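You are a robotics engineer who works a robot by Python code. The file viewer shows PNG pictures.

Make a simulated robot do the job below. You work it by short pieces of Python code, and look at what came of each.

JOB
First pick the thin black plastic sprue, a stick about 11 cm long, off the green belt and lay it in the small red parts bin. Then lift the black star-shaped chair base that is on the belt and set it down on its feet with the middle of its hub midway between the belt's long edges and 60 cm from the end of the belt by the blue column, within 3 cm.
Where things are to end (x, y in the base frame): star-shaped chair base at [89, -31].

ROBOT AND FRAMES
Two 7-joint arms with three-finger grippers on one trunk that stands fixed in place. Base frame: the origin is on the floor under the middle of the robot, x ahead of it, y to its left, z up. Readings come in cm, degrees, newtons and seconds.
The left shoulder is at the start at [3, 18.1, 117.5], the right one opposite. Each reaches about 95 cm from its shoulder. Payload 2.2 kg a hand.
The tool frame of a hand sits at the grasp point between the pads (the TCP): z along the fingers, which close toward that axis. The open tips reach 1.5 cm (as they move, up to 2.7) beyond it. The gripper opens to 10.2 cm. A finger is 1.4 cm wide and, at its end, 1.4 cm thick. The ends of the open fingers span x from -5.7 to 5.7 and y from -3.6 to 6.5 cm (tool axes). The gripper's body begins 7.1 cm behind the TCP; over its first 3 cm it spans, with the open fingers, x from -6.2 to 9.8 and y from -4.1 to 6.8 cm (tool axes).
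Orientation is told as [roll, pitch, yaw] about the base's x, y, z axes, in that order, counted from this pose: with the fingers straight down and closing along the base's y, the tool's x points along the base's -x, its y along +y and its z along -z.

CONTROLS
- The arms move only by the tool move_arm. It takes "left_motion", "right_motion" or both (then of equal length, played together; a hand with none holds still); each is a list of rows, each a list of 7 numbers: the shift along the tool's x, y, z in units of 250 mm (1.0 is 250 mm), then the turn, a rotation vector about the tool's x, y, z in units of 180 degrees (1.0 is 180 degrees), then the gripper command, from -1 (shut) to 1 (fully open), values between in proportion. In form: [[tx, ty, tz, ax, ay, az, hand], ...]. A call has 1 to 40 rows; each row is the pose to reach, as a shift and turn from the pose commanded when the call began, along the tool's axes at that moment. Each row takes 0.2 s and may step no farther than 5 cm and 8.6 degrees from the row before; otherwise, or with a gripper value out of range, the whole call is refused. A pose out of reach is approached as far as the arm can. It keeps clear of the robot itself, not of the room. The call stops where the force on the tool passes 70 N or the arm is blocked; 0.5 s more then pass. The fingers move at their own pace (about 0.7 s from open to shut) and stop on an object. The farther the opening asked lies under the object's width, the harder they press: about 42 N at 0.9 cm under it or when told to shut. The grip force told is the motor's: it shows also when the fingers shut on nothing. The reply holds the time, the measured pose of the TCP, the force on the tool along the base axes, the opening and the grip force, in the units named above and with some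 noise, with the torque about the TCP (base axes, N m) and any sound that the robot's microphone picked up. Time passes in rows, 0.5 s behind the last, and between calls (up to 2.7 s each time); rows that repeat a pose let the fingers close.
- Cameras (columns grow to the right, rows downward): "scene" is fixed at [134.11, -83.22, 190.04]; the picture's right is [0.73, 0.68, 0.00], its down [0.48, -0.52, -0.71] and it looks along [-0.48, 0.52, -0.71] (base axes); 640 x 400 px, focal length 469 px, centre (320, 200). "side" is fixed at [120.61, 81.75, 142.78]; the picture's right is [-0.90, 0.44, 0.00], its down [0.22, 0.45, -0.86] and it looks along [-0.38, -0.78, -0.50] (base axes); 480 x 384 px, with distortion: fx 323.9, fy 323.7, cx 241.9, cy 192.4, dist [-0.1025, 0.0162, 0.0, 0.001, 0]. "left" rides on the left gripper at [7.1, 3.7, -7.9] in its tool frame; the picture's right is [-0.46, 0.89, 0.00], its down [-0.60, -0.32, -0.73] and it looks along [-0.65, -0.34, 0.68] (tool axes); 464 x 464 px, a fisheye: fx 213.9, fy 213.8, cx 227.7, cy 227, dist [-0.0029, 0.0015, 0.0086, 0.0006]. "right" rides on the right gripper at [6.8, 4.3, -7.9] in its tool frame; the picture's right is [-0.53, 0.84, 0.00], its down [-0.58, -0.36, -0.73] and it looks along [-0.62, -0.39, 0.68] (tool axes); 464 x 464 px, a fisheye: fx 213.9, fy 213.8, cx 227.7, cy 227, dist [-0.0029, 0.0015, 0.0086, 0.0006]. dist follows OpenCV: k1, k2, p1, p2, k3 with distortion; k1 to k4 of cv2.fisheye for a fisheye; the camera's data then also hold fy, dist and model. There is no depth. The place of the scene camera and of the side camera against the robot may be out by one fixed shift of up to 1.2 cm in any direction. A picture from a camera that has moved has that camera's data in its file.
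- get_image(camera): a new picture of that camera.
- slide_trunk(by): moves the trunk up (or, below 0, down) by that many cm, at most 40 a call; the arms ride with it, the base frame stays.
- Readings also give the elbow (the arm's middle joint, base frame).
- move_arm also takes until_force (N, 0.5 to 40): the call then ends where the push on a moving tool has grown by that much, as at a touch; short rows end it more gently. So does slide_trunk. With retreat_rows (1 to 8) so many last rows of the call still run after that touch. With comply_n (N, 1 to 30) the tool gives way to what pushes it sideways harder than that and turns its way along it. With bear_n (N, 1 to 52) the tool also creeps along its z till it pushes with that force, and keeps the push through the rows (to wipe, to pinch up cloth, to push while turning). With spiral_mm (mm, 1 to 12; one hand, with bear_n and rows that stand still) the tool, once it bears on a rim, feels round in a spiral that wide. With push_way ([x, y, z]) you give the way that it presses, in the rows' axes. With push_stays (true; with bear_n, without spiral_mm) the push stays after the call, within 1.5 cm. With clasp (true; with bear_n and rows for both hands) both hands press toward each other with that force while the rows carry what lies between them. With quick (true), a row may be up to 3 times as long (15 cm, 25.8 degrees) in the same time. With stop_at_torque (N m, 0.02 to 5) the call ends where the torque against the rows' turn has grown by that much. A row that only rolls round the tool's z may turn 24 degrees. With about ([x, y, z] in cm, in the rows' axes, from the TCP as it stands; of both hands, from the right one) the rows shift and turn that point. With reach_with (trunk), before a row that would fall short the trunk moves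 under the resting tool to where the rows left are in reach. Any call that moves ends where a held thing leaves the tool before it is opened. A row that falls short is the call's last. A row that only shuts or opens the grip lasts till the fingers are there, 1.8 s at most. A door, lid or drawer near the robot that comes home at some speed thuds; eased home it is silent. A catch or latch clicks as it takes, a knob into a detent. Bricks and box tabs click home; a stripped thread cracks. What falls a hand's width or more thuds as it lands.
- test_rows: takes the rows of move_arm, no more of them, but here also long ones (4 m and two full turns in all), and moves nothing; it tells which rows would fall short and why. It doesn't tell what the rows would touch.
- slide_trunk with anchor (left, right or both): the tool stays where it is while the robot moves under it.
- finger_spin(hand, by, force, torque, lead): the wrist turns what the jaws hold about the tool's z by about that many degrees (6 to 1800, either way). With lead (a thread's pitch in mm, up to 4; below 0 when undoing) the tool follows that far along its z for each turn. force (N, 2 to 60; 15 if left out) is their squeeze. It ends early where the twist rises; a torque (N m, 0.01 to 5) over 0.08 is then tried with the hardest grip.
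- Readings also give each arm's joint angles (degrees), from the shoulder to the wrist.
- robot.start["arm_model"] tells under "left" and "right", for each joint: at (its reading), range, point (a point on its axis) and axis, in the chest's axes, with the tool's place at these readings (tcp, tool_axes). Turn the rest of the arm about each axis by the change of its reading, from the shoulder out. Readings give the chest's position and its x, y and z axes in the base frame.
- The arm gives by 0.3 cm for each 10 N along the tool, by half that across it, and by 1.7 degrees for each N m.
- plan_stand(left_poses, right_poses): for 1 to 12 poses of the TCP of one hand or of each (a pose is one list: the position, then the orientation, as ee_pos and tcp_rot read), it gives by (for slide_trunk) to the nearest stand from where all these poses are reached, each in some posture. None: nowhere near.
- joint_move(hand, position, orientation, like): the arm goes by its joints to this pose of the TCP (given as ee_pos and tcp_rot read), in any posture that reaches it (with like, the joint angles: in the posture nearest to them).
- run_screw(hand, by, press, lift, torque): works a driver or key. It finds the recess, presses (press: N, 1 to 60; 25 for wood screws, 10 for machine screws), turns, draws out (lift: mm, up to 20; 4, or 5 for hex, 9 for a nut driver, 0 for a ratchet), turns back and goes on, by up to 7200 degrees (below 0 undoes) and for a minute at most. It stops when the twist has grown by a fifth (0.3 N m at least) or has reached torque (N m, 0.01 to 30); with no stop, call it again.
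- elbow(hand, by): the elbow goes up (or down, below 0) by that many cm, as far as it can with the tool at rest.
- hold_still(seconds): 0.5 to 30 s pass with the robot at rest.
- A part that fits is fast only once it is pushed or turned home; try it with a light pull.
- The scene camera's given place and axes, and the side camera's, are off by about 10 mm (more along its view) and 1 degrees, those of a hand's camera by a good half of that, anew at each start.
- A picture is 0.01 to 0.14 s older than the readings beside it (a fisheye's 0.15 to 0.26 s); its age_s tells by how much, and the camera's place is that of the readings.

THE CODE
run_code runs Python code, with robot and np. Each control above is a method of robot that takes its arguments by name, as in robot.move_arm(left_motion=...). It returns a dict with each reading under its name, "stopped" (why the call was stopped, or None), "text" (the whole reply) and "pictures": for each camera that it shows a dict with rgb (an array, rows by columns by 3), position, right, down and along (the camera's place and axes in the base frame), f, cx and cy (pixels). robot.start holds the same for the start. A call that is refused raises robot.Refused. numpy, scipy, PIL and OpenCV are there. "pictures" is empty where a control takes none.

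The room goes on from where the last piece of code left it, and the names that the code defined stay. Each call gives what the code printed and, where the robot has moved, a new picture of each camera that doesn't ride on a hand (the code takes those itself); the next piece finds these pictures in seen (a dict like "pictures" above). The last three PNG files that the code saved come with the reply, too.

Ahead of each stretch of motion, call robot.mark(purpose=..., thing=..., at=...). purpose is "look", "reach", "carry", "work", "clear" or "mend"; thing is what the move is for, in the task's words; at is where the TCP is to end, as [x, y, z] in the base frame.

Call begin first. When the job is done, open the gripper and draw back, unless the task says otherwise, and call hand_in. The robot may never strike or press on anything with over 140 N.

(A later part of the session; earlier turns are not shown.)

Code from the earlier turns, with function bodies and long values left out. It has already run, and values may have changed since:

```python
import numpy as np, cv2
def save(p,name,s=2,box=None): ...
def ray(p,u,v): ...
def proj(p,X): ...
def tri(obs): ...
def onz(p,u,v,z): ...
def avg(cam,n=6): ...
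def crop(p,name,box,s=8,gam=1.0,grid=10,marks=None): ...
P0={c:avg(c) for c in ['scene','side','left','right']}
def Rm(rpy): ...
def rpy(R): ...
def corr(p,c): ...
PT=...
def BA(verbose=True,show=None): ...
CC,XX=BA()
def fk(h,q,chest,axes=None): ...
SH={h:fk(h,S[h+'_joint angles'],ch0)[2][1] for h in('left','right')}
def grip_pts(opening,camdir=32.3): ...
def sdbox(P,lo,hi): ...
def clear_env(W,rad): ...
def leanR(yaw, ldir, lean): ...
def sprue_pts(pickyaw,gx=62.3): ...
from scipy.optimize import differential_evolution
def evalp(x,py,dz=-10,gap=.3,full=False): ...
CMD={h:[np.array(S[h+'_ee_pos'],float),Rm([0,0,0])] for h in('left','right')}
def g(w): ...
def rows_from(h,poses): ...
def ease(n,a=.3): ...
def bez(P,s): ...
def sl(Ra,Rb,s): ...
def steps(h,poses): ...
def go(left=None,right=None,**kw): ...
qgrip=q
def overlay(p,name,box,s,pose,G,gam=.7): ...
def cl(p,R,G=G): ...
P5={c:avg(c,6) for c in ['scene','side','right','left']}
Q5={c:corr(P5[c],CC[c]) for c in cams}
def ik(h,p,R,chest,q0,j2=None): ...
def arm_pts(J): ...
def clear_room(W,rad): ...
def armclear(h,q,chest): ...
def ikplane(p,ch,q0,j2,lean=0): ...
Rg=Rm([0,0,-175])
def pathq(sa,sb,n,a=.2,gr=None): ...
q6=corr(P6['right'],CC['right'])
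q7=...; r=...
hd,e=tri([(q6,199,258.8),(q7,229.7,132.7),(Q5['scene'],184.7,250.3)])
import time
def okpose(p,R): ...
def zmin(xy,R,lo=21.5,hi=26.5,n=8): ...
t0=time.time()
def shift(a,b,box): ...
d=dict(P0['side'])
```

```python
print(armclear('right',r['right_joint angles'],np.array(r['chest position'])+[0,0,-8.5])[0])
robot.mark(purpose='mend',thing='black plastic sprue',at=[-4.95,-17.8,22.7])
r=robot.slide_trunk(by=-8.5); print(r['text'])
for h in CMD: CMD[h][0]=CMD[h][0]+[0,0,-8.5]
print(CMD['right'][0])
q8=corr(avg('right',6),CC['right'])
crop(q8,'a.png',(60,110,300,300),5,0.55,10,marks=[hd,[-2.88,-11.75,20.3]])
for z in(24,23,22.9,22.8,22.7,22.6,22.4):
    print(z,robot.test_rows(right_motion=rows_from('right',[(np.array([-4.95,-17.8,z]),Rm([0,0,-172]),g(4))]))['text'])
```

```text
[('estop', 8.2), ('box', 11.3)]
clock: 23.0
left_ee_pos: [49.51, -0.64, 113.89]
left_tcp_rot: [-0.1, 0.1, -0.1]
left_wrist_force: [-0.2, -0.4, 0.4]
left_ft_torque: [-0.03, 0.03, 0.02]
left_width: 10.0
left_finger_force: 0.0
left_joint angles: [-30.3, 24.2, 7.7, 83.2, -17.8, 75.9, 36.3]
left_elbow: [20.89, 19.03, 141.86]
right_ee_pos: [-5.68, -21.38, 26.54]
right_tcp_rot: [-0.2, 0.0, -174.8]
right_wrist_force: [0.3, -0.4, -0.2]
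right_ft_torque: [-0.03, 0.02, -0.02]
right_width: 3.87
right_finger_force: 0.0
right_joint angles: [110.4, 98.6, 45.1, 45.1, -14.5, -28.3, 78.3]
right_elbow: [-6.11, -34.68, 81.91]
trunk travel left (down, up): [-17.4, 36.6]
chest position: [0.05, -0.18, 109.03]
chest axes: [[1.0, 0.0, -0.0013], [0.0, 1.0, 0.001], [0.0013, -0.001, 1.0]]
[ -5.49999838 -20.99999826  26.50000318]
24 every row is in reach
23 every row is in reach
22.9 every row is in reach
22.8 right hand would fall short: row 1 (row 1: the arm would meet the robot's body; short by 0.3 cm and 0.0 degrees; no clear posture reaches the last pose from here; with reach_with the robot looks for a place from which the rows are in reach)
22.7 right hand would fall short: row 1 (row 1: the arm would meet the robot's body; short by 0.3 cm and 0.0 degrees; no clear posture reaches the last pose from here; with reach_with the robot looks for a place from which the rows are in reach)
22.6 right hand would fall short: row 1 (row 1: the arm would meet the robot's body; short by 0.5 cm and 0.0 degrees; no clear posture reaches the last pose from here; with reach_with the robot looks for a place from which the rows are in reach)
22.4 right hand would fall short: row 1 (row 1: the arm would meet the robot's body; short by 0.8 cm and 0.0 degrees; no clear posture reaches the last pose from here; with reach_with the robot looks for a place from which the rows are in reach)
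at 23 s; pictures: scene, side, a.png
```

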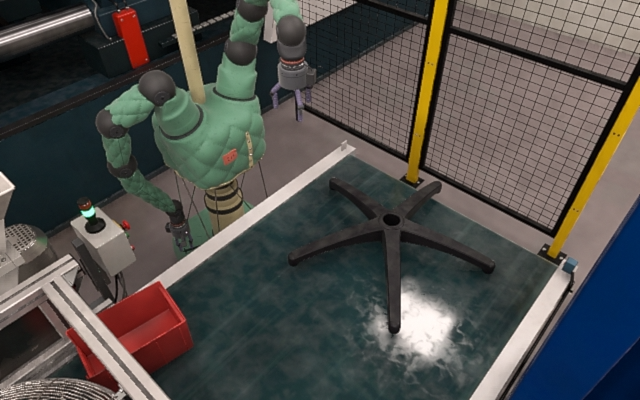

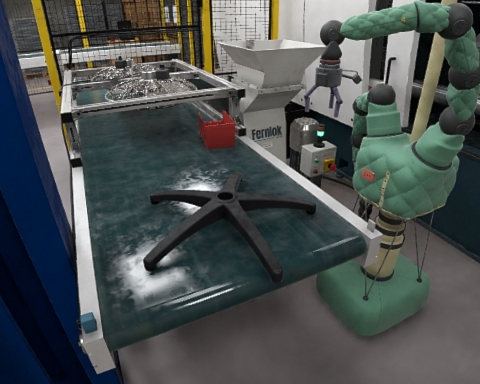

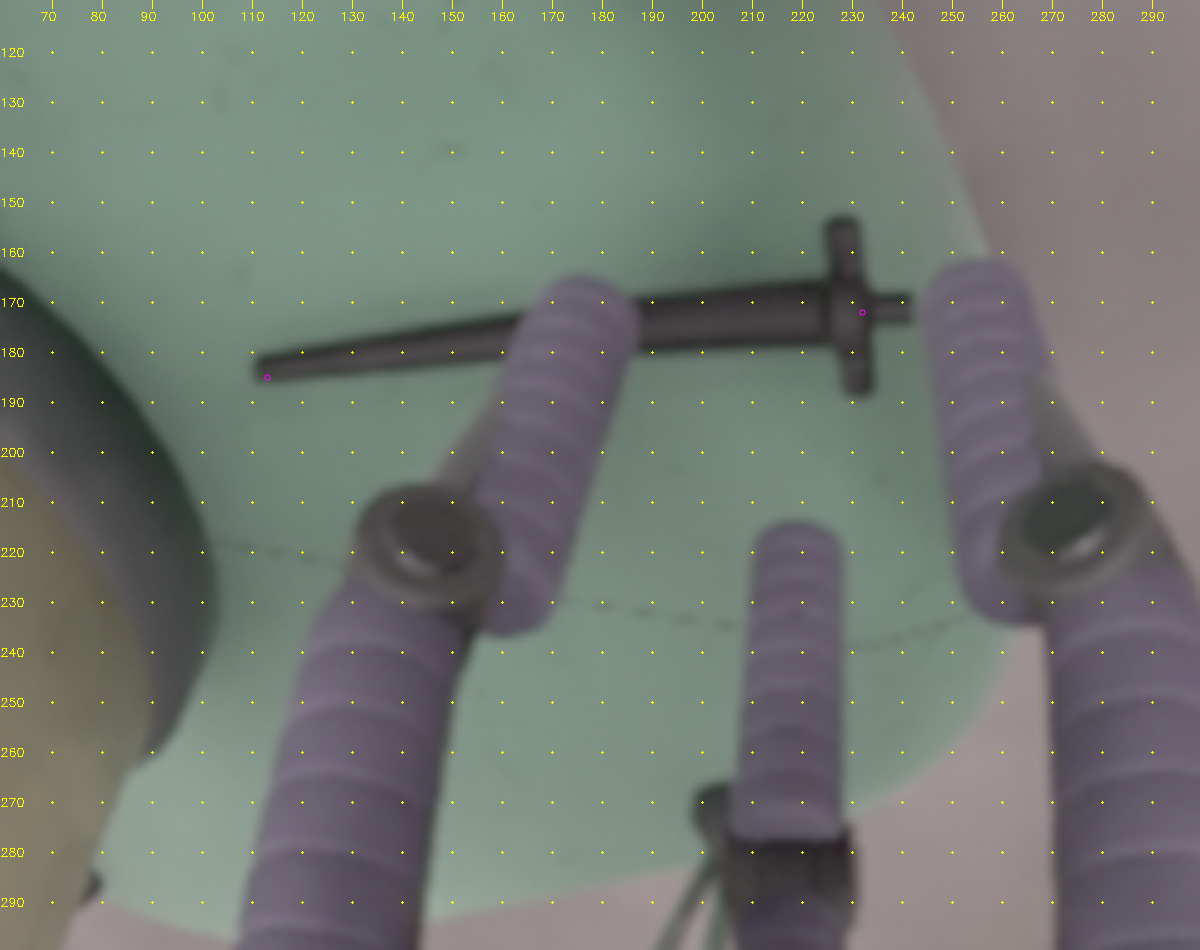

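```python
hd=onz(q8,229.5,171.5,20.42); tp=onz(q8,110,183.3,20.38)
print(hd,tp,tri([(q6,199,258.8),(q7,229.7,132.7),(q8,229.5,171.5)]),tri([(q7,140.3,143.8),(q8,110,183.3)]))
ua=(tp-hd)/np.linalg.norm(tp-hd); ang=np.degrees(np.arctan2(ua[1],ua[0])); print(ang,np.linalg.norm(tp-hd))
CMD['right']=[np.array(r['right_ee_pos']),CMD['right'][1]]
Rg=Rm([0,0,ang-240]); nrm=np.array([-ua[1],ua[0],0])
pg=hd+ua*3.9-nrm*0.42
def lowest(xy,R,gr,lo=22.4,hi=23.4):
    for i in range(7):
        m=(lo+hi)/2
        if robot.test_rows(right_motion=rows_from('right',[(np.array([*xy,m]),R,gr)]))['text'].startswith('every'): hi=m
        else: lo=m
    return hi
zl=lowest(pg[:2],Rg,g(3.2)); print(pg,zl,lowest(pg[:2],Rg,g(1.3)))
pg[2]=zl+.02
p0,Ra=CMD['right']
ps=[(bez([p0,[*pg[:2],26.2],[*pg[:2],25],pg],s),sl(Ra,Rg,s/.6),g(3.2)) for s in ease(8,.4)]
t=robot.test_rows(right_motion=rows_from('right',ps))['text']; print(t)
if t.startswith('every'):
    r=go(right=ps)
    q9=corr(avg('right',6),CC['right'])
    crop(q9,'a.png',(80,120,320,300),5,0.55,10,marks=[hd,tp])
```

```text
[ -6.82169352 -21.69092612  20.42      ] [ -2.55707369 -11.6927276   20.38      ] (array([ -6.84241245, -21.79587208,  20.51543041]), [0.09, 0.06, 0.11]) (array([ -2.67043857, -11.87900487,  20.53795536]), [0.16, 0.16])
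66.89987025483657 10.86980017268833
[ -4.90525896 -18.26843138  20.40564831] 22.8453125 22.8453125
every row is in reach
clock: 24.8
left_ee_pos: [49.54, -0.6, 113.79]
left_tcp_rot: [0.0, 0.1, -0.1]
left_wrist_force: [-0.3, -0.6, 0.1]
left_ft_torque: [-0.02, -0.01, -0.03]
left_width: 10.0
left_finger_force: 0.0
left_joint angles: [-30.3, 24.2, 7.7, 83.3, -17.8, 75.9, 36.3]
left_elbow: [20.89, 19.03, 141.86]
right_ee_pos: [-4.95, -18.0, 23.03]
right_tcp_rot: [-0.1, 0.1, -173.2]
right_wrist_force: [0.3, 0.4, 0.7]
right_ft_torque: [0.01, 0.01, 0.0]
right_width: 3.0
right_finger_force: 0.1
right_joint angles: [110.3, 109.9, 39.9, 37.6, -15.4, -27.0, 77.9]
right_elbow: [-5.28, -30.65, 78.65]
right joints allow a turn about the tool's z of: [90.0, -80.0]
trunk travel left (down, up): [-17.4, 36.6]
chest position: [0.06, -0.16, 109.02]
chest axes: [[1.0, 0.0, -0.0014], [0.0, 1.0, 0.0008], [0.0014, -0.0008, 1.0]]
stopped: None
at 25 s; pictures: scene, side, a.png
```

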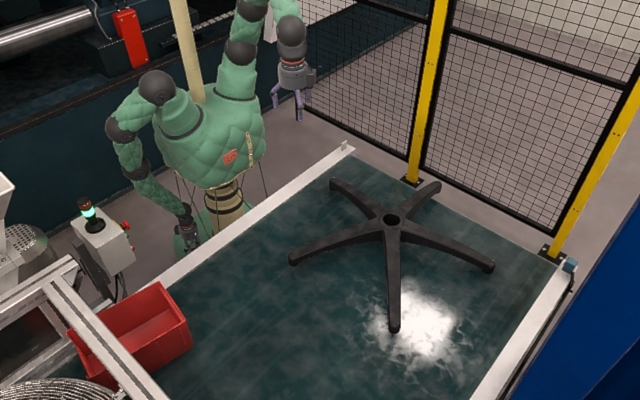

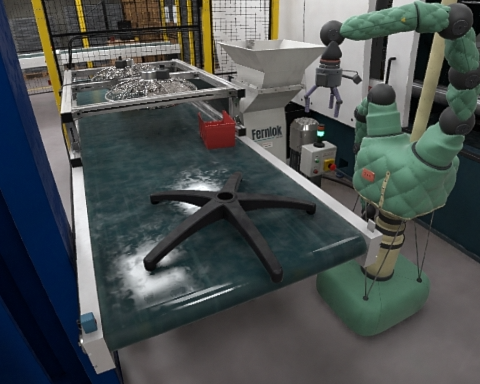

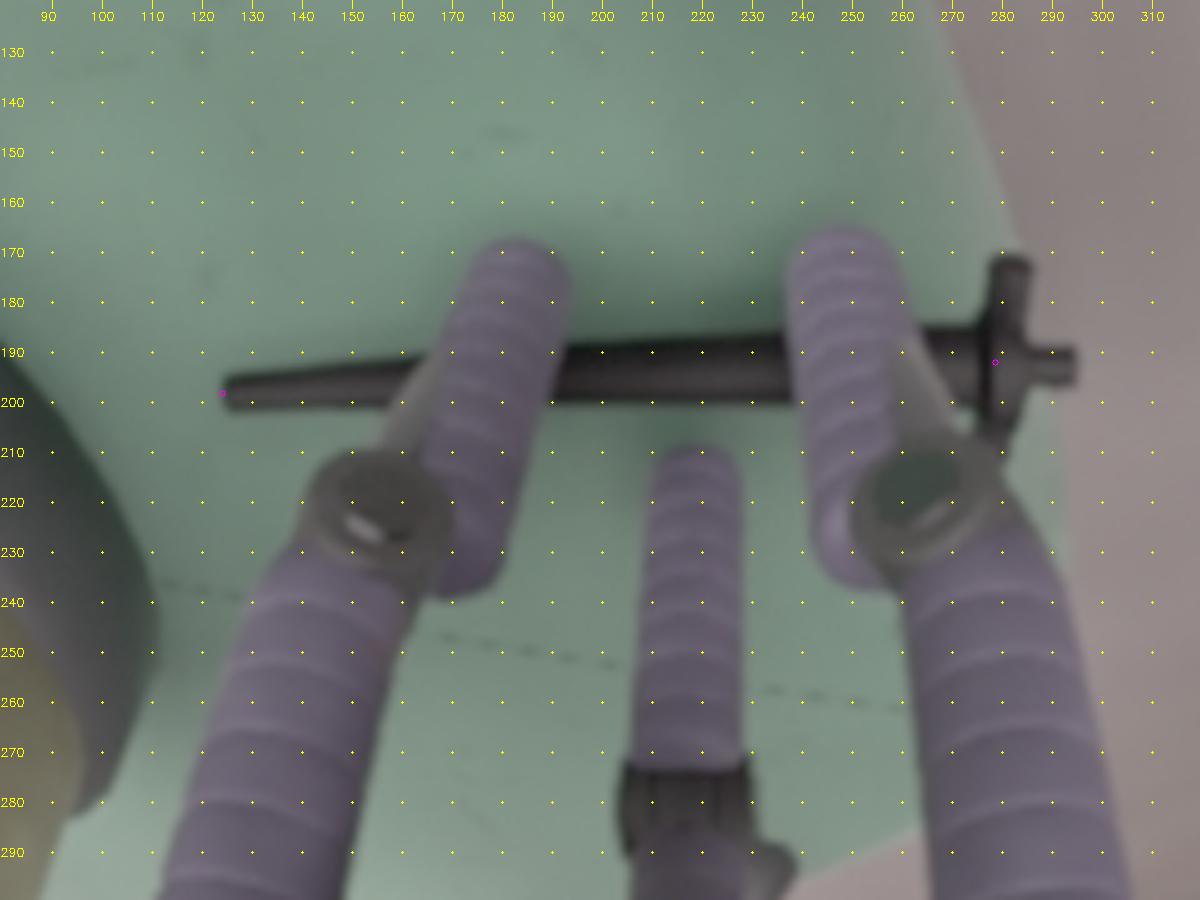

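```python
pc=CMD['right'][0].copy(); print(pc)
for d in(0,-.05,-.1,-.15,-.2,-.25,-.3):
    print(d,robot.test_rows(right_motion=rows_from('right',[(pc-nrm*.25+[0,0,d],Rg,g(3.2))]))['text'][:150])
print(robot.test_rows(right_motion=rows_from('right',[(pc-nrm*.25+[0,0,-.05*i],Rg,g(3.2)) for i in range(7)]))['text'])
print(tri([(q6,199,258.8),(q7,229.7,132.7),(q8,229.5,171.5),(q9,280.5,192.7)]),tri([(q7,140.3,143.8),(q8,110,183.3),(q9,124,198.3)]))
for z in(20.2,20.4,20.6):
    X=onz(q9,215,194,z); print(z,(X-np.array(r['right_ee_pos']))@nrm)
print(onz(qgrip,215,200.5,80.4)-[62.23,-25.91,82.78])
```

```text
[ -4.90525896 -18.26843138  22.8653125 ]
0 every row is in reach
-0.05 every row is in reach
-0.1 every row is in reach
-0.15 every row is in reach
-0.2 every row is in reach
-0.25 every row is in reach
-0.3 every row is in reach
right hand would fall short: row 7 (row 7: the arm would meet the robot's body; short by 0.3 cm and 0.0 degrees; no clear posture reaches the last pose from here; with reach_with the robot looks for a place from which the rows are in reach)
(array([ -6.84179227, -21.7964204 ,  20.51696861]), [0.09, 0.06, 0.11, 0.0]) (array([ -2.67936784, -11.66725266,  20.29830976]), [0.22, 0.11, 0.1])
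20.2 0.5026717741422689
20.4 0.34726074943865975
20.6 0.19184972473504655
[-0.15867272 -0.96425691 -2.38      ]
at 25 s; pictures: scene, side
```

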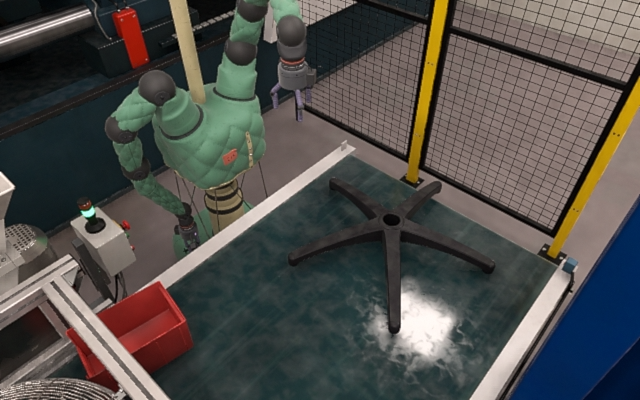

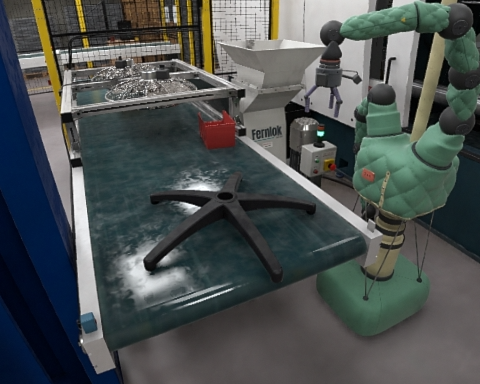

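```python
Rme=Rm(r['right_tcp_rot']); pme=np.array(r['right_ee_pos'])
for o,tz,ob in[(3.2,2.74,208.3),(4.07,2.74,213.5),(10.2,1.5,254.5)]:
    u=np.array([np.cos(np.radians(210)),np.sin(np.radians(210))])*o/2
    print(o,proj(q9,pme+Rme@np.r_[u,tz]).round(1),ob)
try:
    r=robot.slide_trunk(by=-0.25,until_force=2); print(r['text'])
except robot.Refused as e: print('refused',e)
q10=corr(avg('right',6),CC['right'])
crop(q10,'a.png',(80,120,320,300),5,0.55,10,marks=[hd,tp])
```

```text
3.2 [217.6 207. ] 208.3
4.07 [218.  211.6] 213.5
10.2 [220.3 251.2] 254.5
clock: 25.6
left_ee_pos: [49.47, -0.64, 113.65]
left_tcp_rot: [-0.1, 0.1, -0.1]
left_wrist_force: [-0.5, -0.9, 0.7]
left_ft_torque: [-0.02, -0.01, -0.02]
left_width: 10.0
left_finger_force: 0.0
left_joint angles: [-30.2, 24.3, 7.8, 83.3, -17.8, 75.7, 36.3]
left_elbow: [21.17, 18.95, 141.74]
right_ee_pos: [-4.96, -18.14, 22.78]
right_tcp_rot: [-0.1, 0.1, -173.2]
right_wrist_force: [0.7, -0.1, -0.2]
right_ft_torque: [0.0, -0.02, -0.01]
right_width: 3.0
right_finger_force: 0.0
right_joint angles: [110.2, 110.4, 39.5, 37.2, -15.5, -26.7, 78.1]
right_elbow: [-5.35, -30.57, 78.03]
right hand out of reach, approached as far as the arm can: row 1 (row 1: the arm would meet the robot's body; short by 0.1 cm and 0.0 degrees)
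trunk travel left (down, up): [-17.2, 36.8]
chest position: [0.06, -0.16, 109.02]
chest axes: [[1.0, 0.0, -0.0014], [0.0, 1.0, 0.0008], [0.0014, -0.0008, 1.0]]
at 26 s; pictures: scene, side, a.png
```

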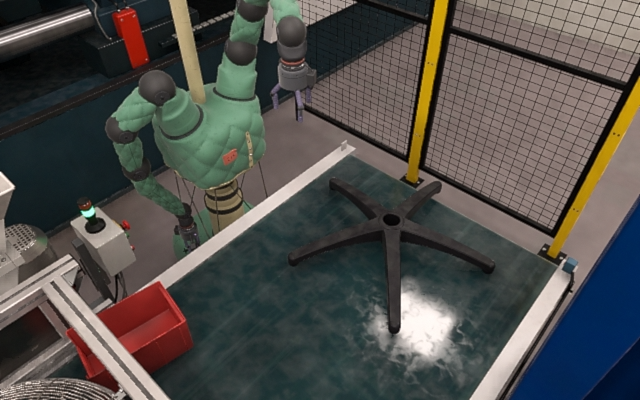

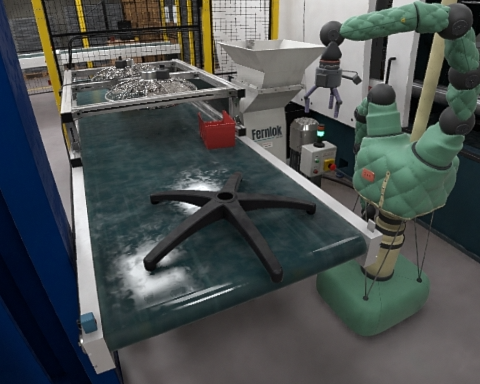

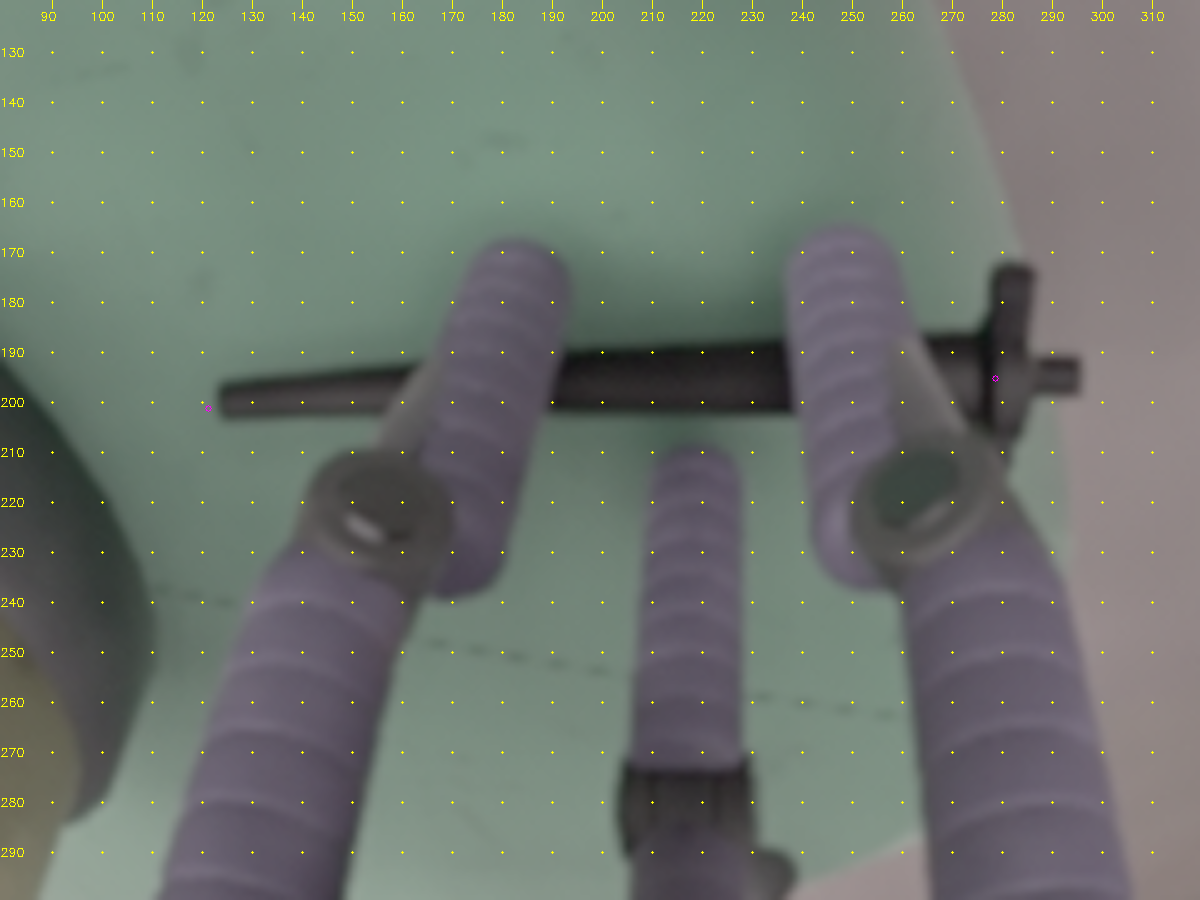

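```python
CMD['right'][0]=np.array([-4.95,-18.1,22.72]); CMD['left'][0]=CMD['left'][0]+[0,0,-.2]
GS=g(1.35)
r=go(right=[(CMD['right'][0].copy(),Rg,GS)])
q11=corr(avg('right',6),CC['right'])
crop(q11,'a.png',(80,120,320,300),5,0.55,10,marks=[hd,tp])
```

```text
clock: 26.3
left_ee_pos: [49.46, -0.64, 113.64]
left_tcp_rot: [0.0, 0.1, -0.1]
left_wrist_force: [-0.6, 0.5, -0.4]
left_mean force: [0.0, 0.09, 0.19]
left_ft_torque: [0.01, 0.0, 0.0]
left_width: 10.0
left_finger_force: 0.0
left_joint angles: [-30.2, 24.3, 7.8, 83.3, -17.8, 75.7, 36.3]
left_elbow: [21.17, 18.95, 141.74]
right_ee_pos: [-4.94, -18.17, 22.77]
right_tcp_rot: [-0.1, 0.0, -173.2]
right_wrist_force: [0.1, -0.1, -0.2]
right_mean force: [0.18, -0.03, -0.18]
right_ft_torque: [0.0, 0.03, 0.0]
right_width: 1.38
right_finger_force: 13.5
right_joint angles: [110.0, 110.4, 39.5, 37.2, -15.3, -26.6, 78.0]
right_elbow: [-5.23, -30.52, 78.02]
right joints allow a turn about the tool's z of: [90.0, -80.0]
trunk travel left (down, up): [-17.2, 36.8]
chest position: [0.06, -0.16, 109.02]
chest axes: [[1.0, 0.0, -0.0014], [0.0, 1.0, 0.0008], [0.0014, -0.0008, 1.0]]
stopped: None
at 26 s; pictures: scene, side, a.png
```

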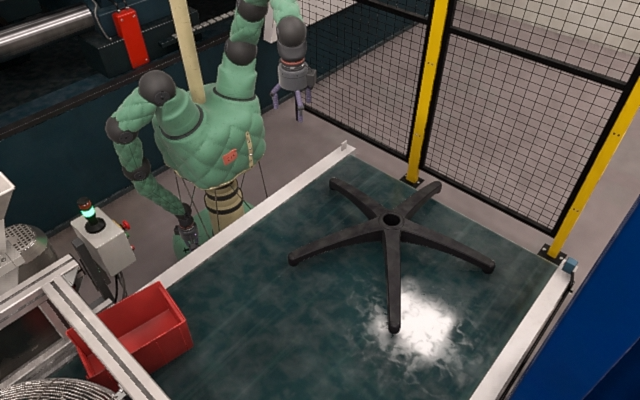

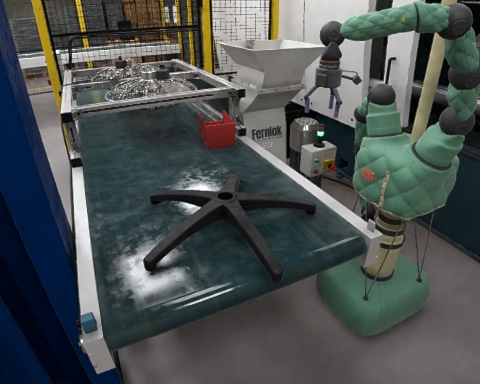

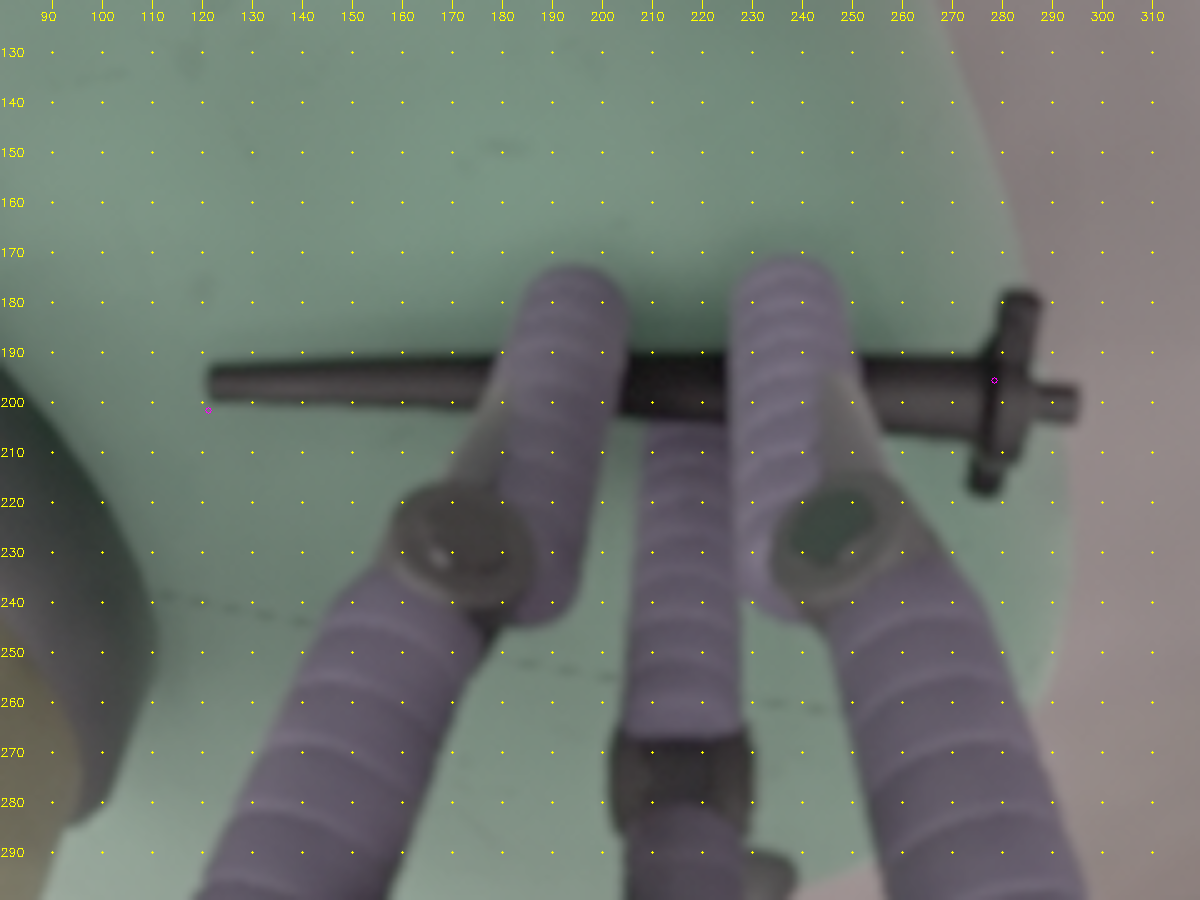

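```python
def track(q):
    im=q['rgb'][:,:,1].astype(float); out=[]
    def edges(pr,x0):
        n=len(pr); lo=pr.min(); i=int(np.argmin(pr)); o=[]
        th=(pr[:2].mean()+lo)/2; k=np.argmax(pr<th); o.append(x0+k-1+(pr[k-1]-th)/(pr[k-1]-pr[k]+1e-9))
        p2=pr[::-1]; th=(p2[:2].mean()+lo)/2; k=np.argmax(p2<th); o.append(x0+n-1-(k-1+(p2[k-1]-th)/(p2[k-1]-p2[k]+1e-9)))
        return o
    for u in(132,165,265): out.append(np.mean(edges(im[180:216,u-3:u+4].mean(1),180)))
    v=int(round(out[0])); out.append(edges(im[v-1:v+2,108:135].mean(0),108)[0])
    out.append(edges(im[165:190,282:286].mean(1),165)[0])
    return np.round(out,2)
print(track(q11))
pc=CMD['right'][0].copy()
r=go(right=[(pc+[0,0,d],Rg,GS) for d in(.15,.4,.7,.9)])
q12=corr(avg('right',6),CC['right']); print(track(q12))
crop(q12,'a.png',(80,120,320,300),5,0.55,10)
```

```text
[195.76 195.48 198.78 120.54 177.3 ]
clock: 27.6
left_ee_pos: [49.46, -0.64, 113.64]
left_tcp_rot: [0.0, 0.1, -0.1]
left_wrist_force: [0.3, 0.0, -0.7]
left_ft_torque: [0.02, 0.01, -0.02]
left_width: 10.0
left_finger_force: 0.0
left_joint angles: [-30.2, 24.3, 7.8, 83.3, -17.8, 75.7, 36.3]
left_elbow: [21.17, 18.95, 141.74]
right_ee_pos: [-4.9, -18.28, 23.77]
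right_tcp_rot: [-0.2, 0.0, -173.2]
right_wrist_force: [0.5, -0.6, -0.6]
right_ft_torque: [0.0, -0.02, 0.02]
right_width: 1.38
right_finger_force: 13.1
right_joint angles: [110.3, 107.9, 41.4, 39.1, -14.8, -27.9, 77.2]
right_elbow: [-5.25, -30.96, 79.16]
right joints allow a turn about the tool's z of: [90.0, -80.0]
trunk travel left (down, up): [-17.2, 36.8]
chest position: [0.06, -0.16, 109.02]
chest axes: [[1.0, 0.0, -0.0014], [0.0, 1.0, 0.0008], [0.0014, -0.0008, 1.0]]
stopped: None
[196.48 196.4  198.72 120.89 177.19]
at 28 s; pictures: scene, side, a.png
```

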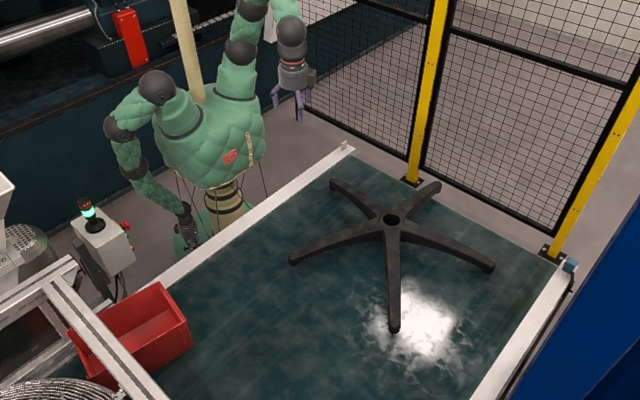

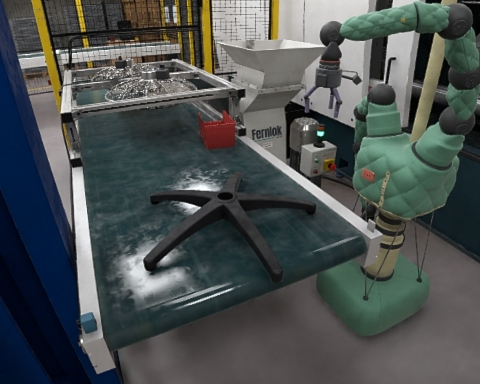

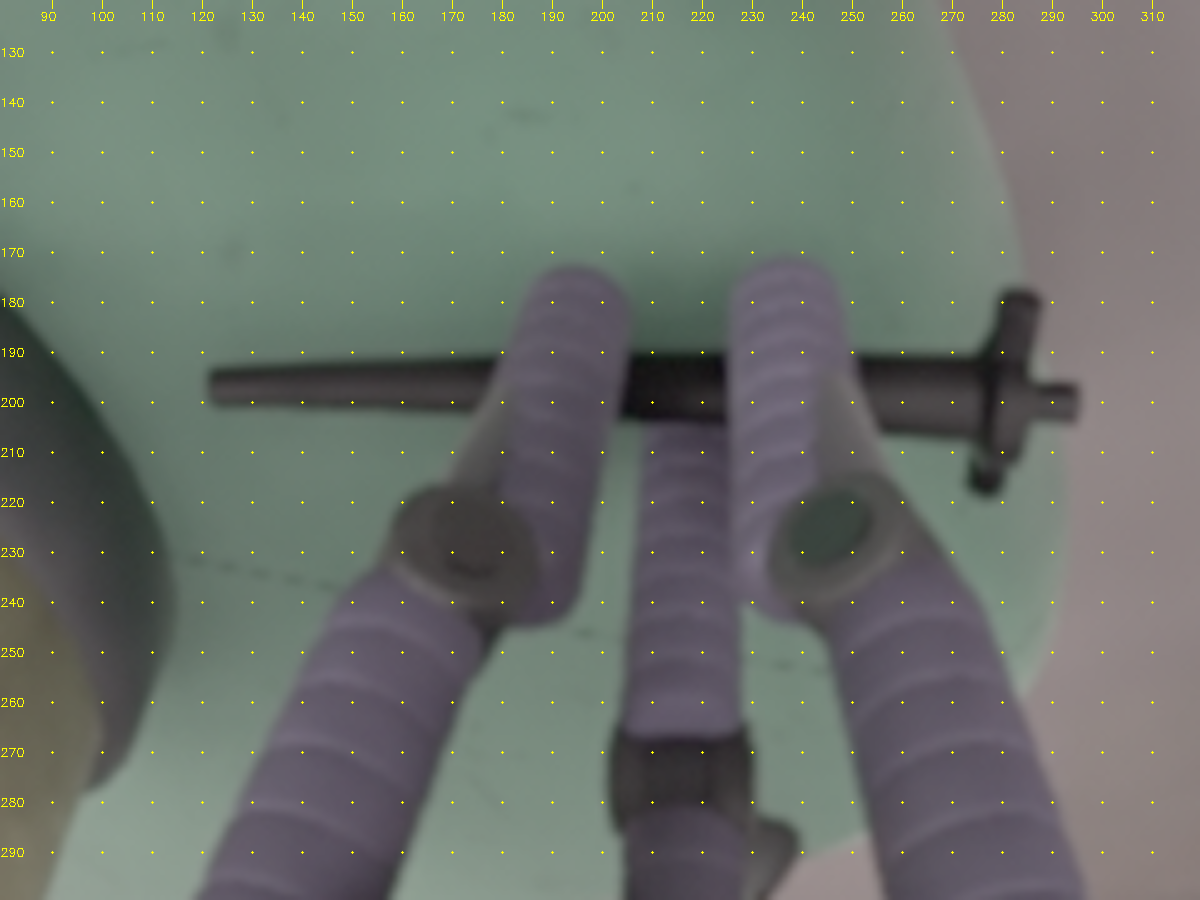

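```python
for i in range(2):
    r=robot.hold_still(seconds=1.5); q13=corr(avg('right',6),CC['right']); print(r['clock'],r['right_width'],r['right_finger_force'],track(q13))
crop(q13,'a.png',(80,120,320,300),5,0.55,10)
```

```text
29.1 1.38 13.8 [196.48 196.42 198.73 120.93 177.2 ]
30.6 1.38 13.7 [196.48 196.4  198.73 120.9  177.2 ]
at 31 s; pictures: scene, side, a.png
```

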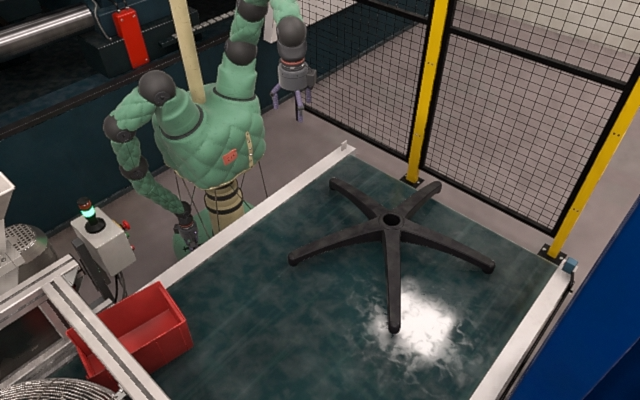

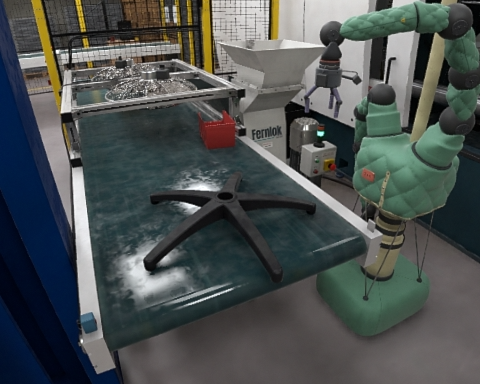

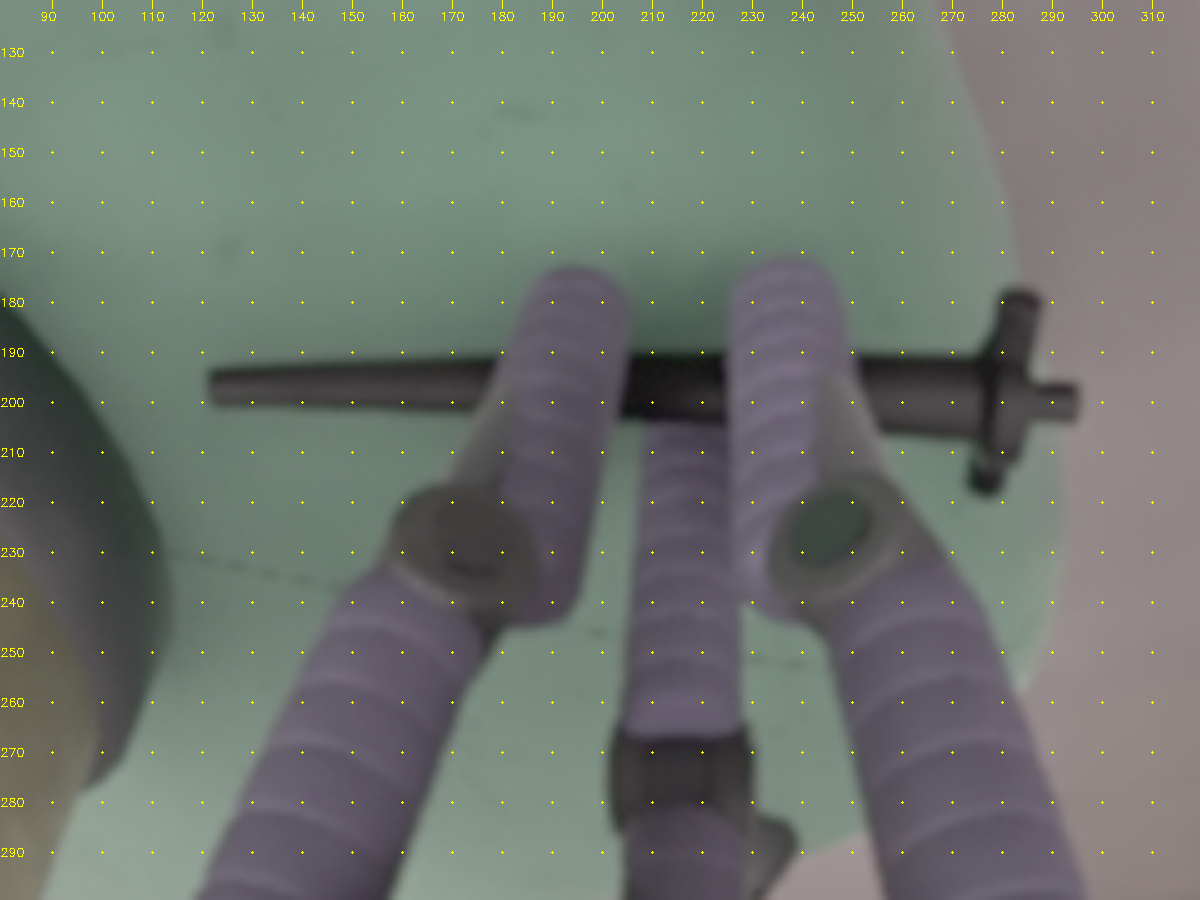

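```python
robot.mark(purpose='mend',thing='black plastic sprue',at=[19.3,-26.5,40.8])
r=robot.slide_trunk(by=8.7); print(r['text'])
for h in CMD: CMD[h][0]=np.array(r[h+'_ee_pos'])
q14=corr(avg('right',6),CC['right']); print(track(q14))
crop(q14,'a.png',(80,120,320,300),5,0.55,10)
```

```text
clock: 32.2
left_ee_pos: [49.62, -0.73, 122.28]
left_tcp_rot: [0.0, 0.1, -0.1]
left_wrist_force: [-0.9, -0.1, 0.2]
left_ft_torque: [0.03, 0.02, 0.0]
left_width: 10.0
left_finger_force: 0.0
left_joint angles: [-30.3, 25.0, 6.5, 84.1, -17.8, 75.6, 36.4]
left_elbow: [21.23, 18.92, 150.28]
right_ee_pos: [-5.04, -18.24, 32.39]
right_tcp_rot: [-0.2, 0.0, -173.2]
right_wrist_force: [0.4, 0.8, -0.2]
right_ft_torque: [-0.01, 0.02, -0.03]
right_width: 1.38
right_finger_force: 13.5
right_joint angles: [110.4, 107.5, 41.9, 38.9, -14.9, -27.8, 77.2]
right_elbow: [-5.35, -31.22, 87.55]
trunk travel left (down, up): [-25.9, 28.1]
chest position: [0.12, -0.05, 117.48]
chest axes: [[1.0, 0.0, -0.0014], [0.0, 1.0, 0.0008], [0.0014, -0.0008, 1.0]]
[198.25 196.46 198.72 120.98 177.14]
at 32 s; pictures: scene, side, a.png
```

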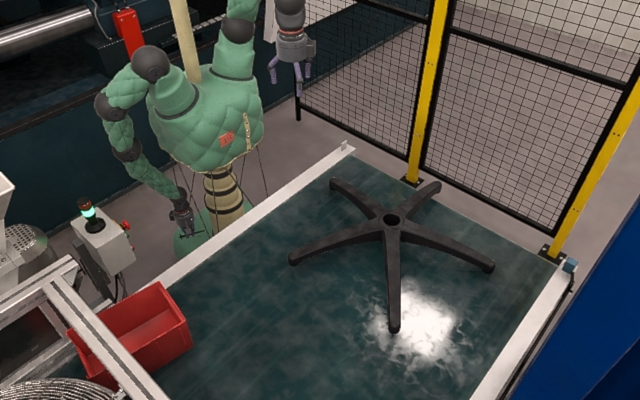

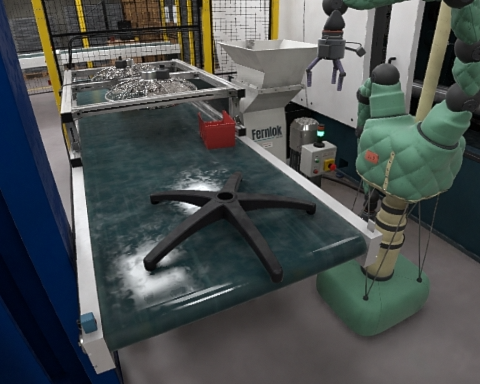

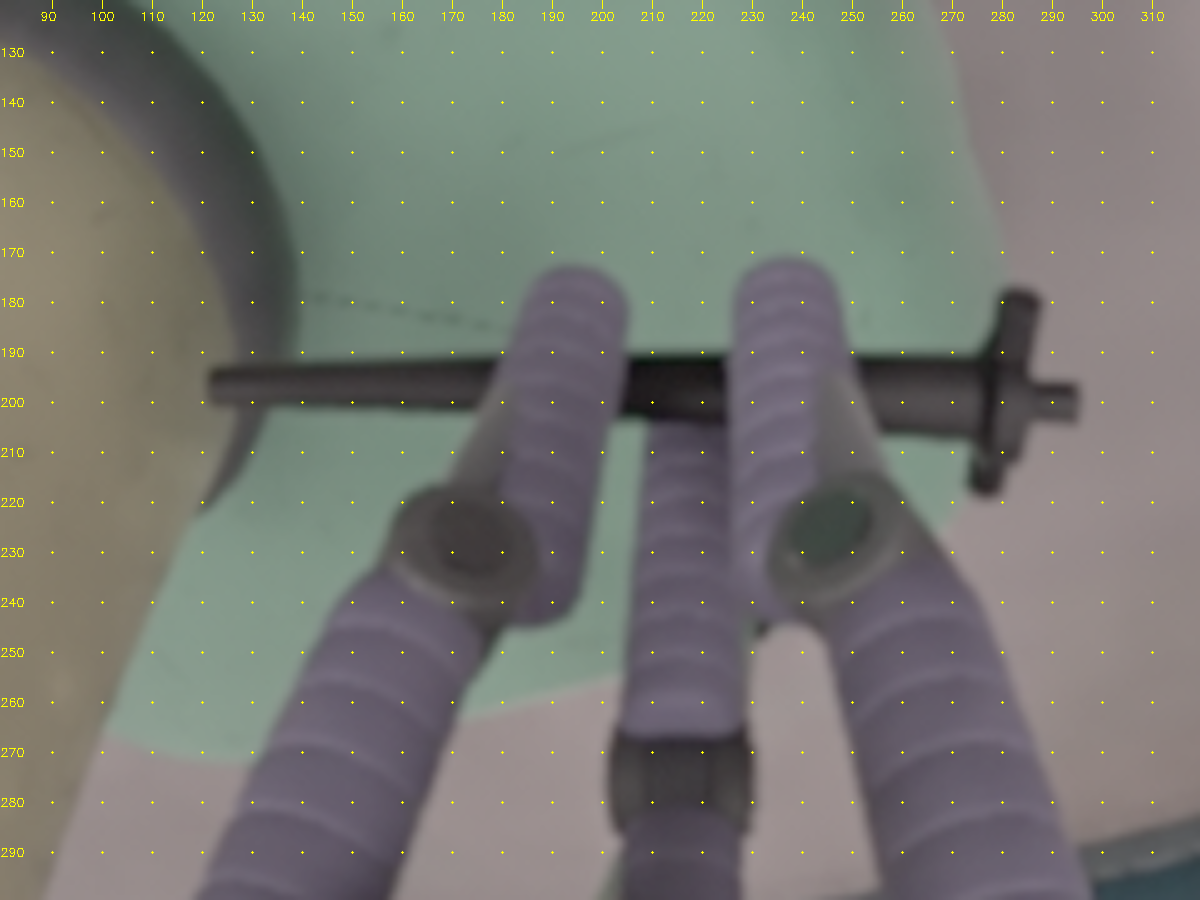

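```python
pme=np.array([-4.9,-18.28,23.77]); Rme=Rm([-.2,0,-173.2])
T=lambda u,v,z:(onz(q13,u,v,pme[2]-z)-pme)@Rme
tipT,headT,nubT,t1,t2=T(121,196.5,2.45),T(281,199.5,2.25),T(295.5,200,2.25),T(284,177.3,2.3),T(276,219,2.2)
print(tipT,headT,nubT,t1,t2)
SP=np.array([[*(tipT+(headT-tipT)*s),.25+.3*s] for s in np.linspace(0,1,7)]+[[*nubT,.25],[*t1,.25],[*t2,.25]])
G=np.r_[grip_pts(3.0),SP]
def evalp2(x,gap=.3,full=False):
    R=leanR(x[2],x[3],x[4]); W=G[:,:3]@R.T; z=80.35+gap-(W[-10:,2]-G[-10:,3]).min(); z=max(z,80.35+.3-(W[:,2]-G[:,3]).min()); p=np.array([x[0],x[1],z]); W=W+p
    c=clear_env(W,G[:,3]); reach=np.linalg.norm(p-22.85*R[:,2]-SH['right']); com=W[-6,2]-80.75
    if full: return p.round(2),{k:round(v,1) for k,v in c.items()},round(reach,1),'com',round(com,1),W[-10].round(1),W[-4].round(1)
    return -min(c.values())+2*max(0,reach-71.2)+.4*com
for gap in(.3,.8):
  for seed in(1,2):
    s=differential_evolution(evalp2,[(56,70),(-76,-62),(-205,-110),(-90,10),(5,45)],args=(gap,),seed=seed,maxiter=80,tol=1e-3)
    print(gap,s.x.round(1),evalp2(s.x,gap,True))
```

```text
[ 3.28755934 -5.94975751  2.47078358] [-2.73902942  3.23059933  2.23873674] [-3.28249733  4.08294036  2.2357615 ] [-1.23934244  4.07390479  2.28579334] [-4.1904611   2.24099288  2.19219083]
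0.3 [  64.2  -69.1 -161.7  -39.8   25.2] (array([ 64.23, -69.06,  84.55]), {'near': 1.5, 'far': 1.5, 'back': 1.9, 'front': 7.1, 'bar': 6.0, 'side': 7.4, 'gus': 6.8}, np.float64(70.8), 'com', np.float64(1.6), array([ 66.5, -63.3,  80.9]), array([ 63.3, -73.5,  83.1]))
0.3 [  64.3  -68.9 -161.4  -39.7   25.3] (array([ 64.26, -68.93,  84.55]), {'near': 1.5, 'far': 1.5, 'back': 1.8, 'front': 7.2, 'bar': 6.1, 'side': 7.5, 'gus': 6.9}, np.float64(70.7), 'com', np.float64(1.6), array([ 66.5, -63.1,  80.9]), array([ 63.3, -73.4,  83.1]))
0.8 [  64.   -69.1 -157.8  -40.6   23.4] (array([ 64.02, -69.11,  85.17]), {'near': 1.9, 'far': 1.9, 'back': 2.0, 'front': 7.0, 'bar': 5.1, 'side': 7.5, 'gus': 6.7}, np.float64(71.2), 'com', np.float64(2.2), array([ 65.8, -63.2,  81.4]), array([ 63.3, -73.6,  83.8]))
0.8 [  64.1  -69.  -157.9  -38.5   23.2] (array([ 64.07, -68.97,  85.08]), {'near': 1.9, 'far': 1.8, 'back': 1.8, 'front': 7.1, 'bar': 5.2, 'side': 7.3, 'gus': 6.6}, np.float64(71.2), 'com', np.float64(2.1), array([ 65.9, -63. ,  81.4]), array([ 63.4, -73.5,  83.6]))
at 32 s; pictures: none, as the robot has not moved
```

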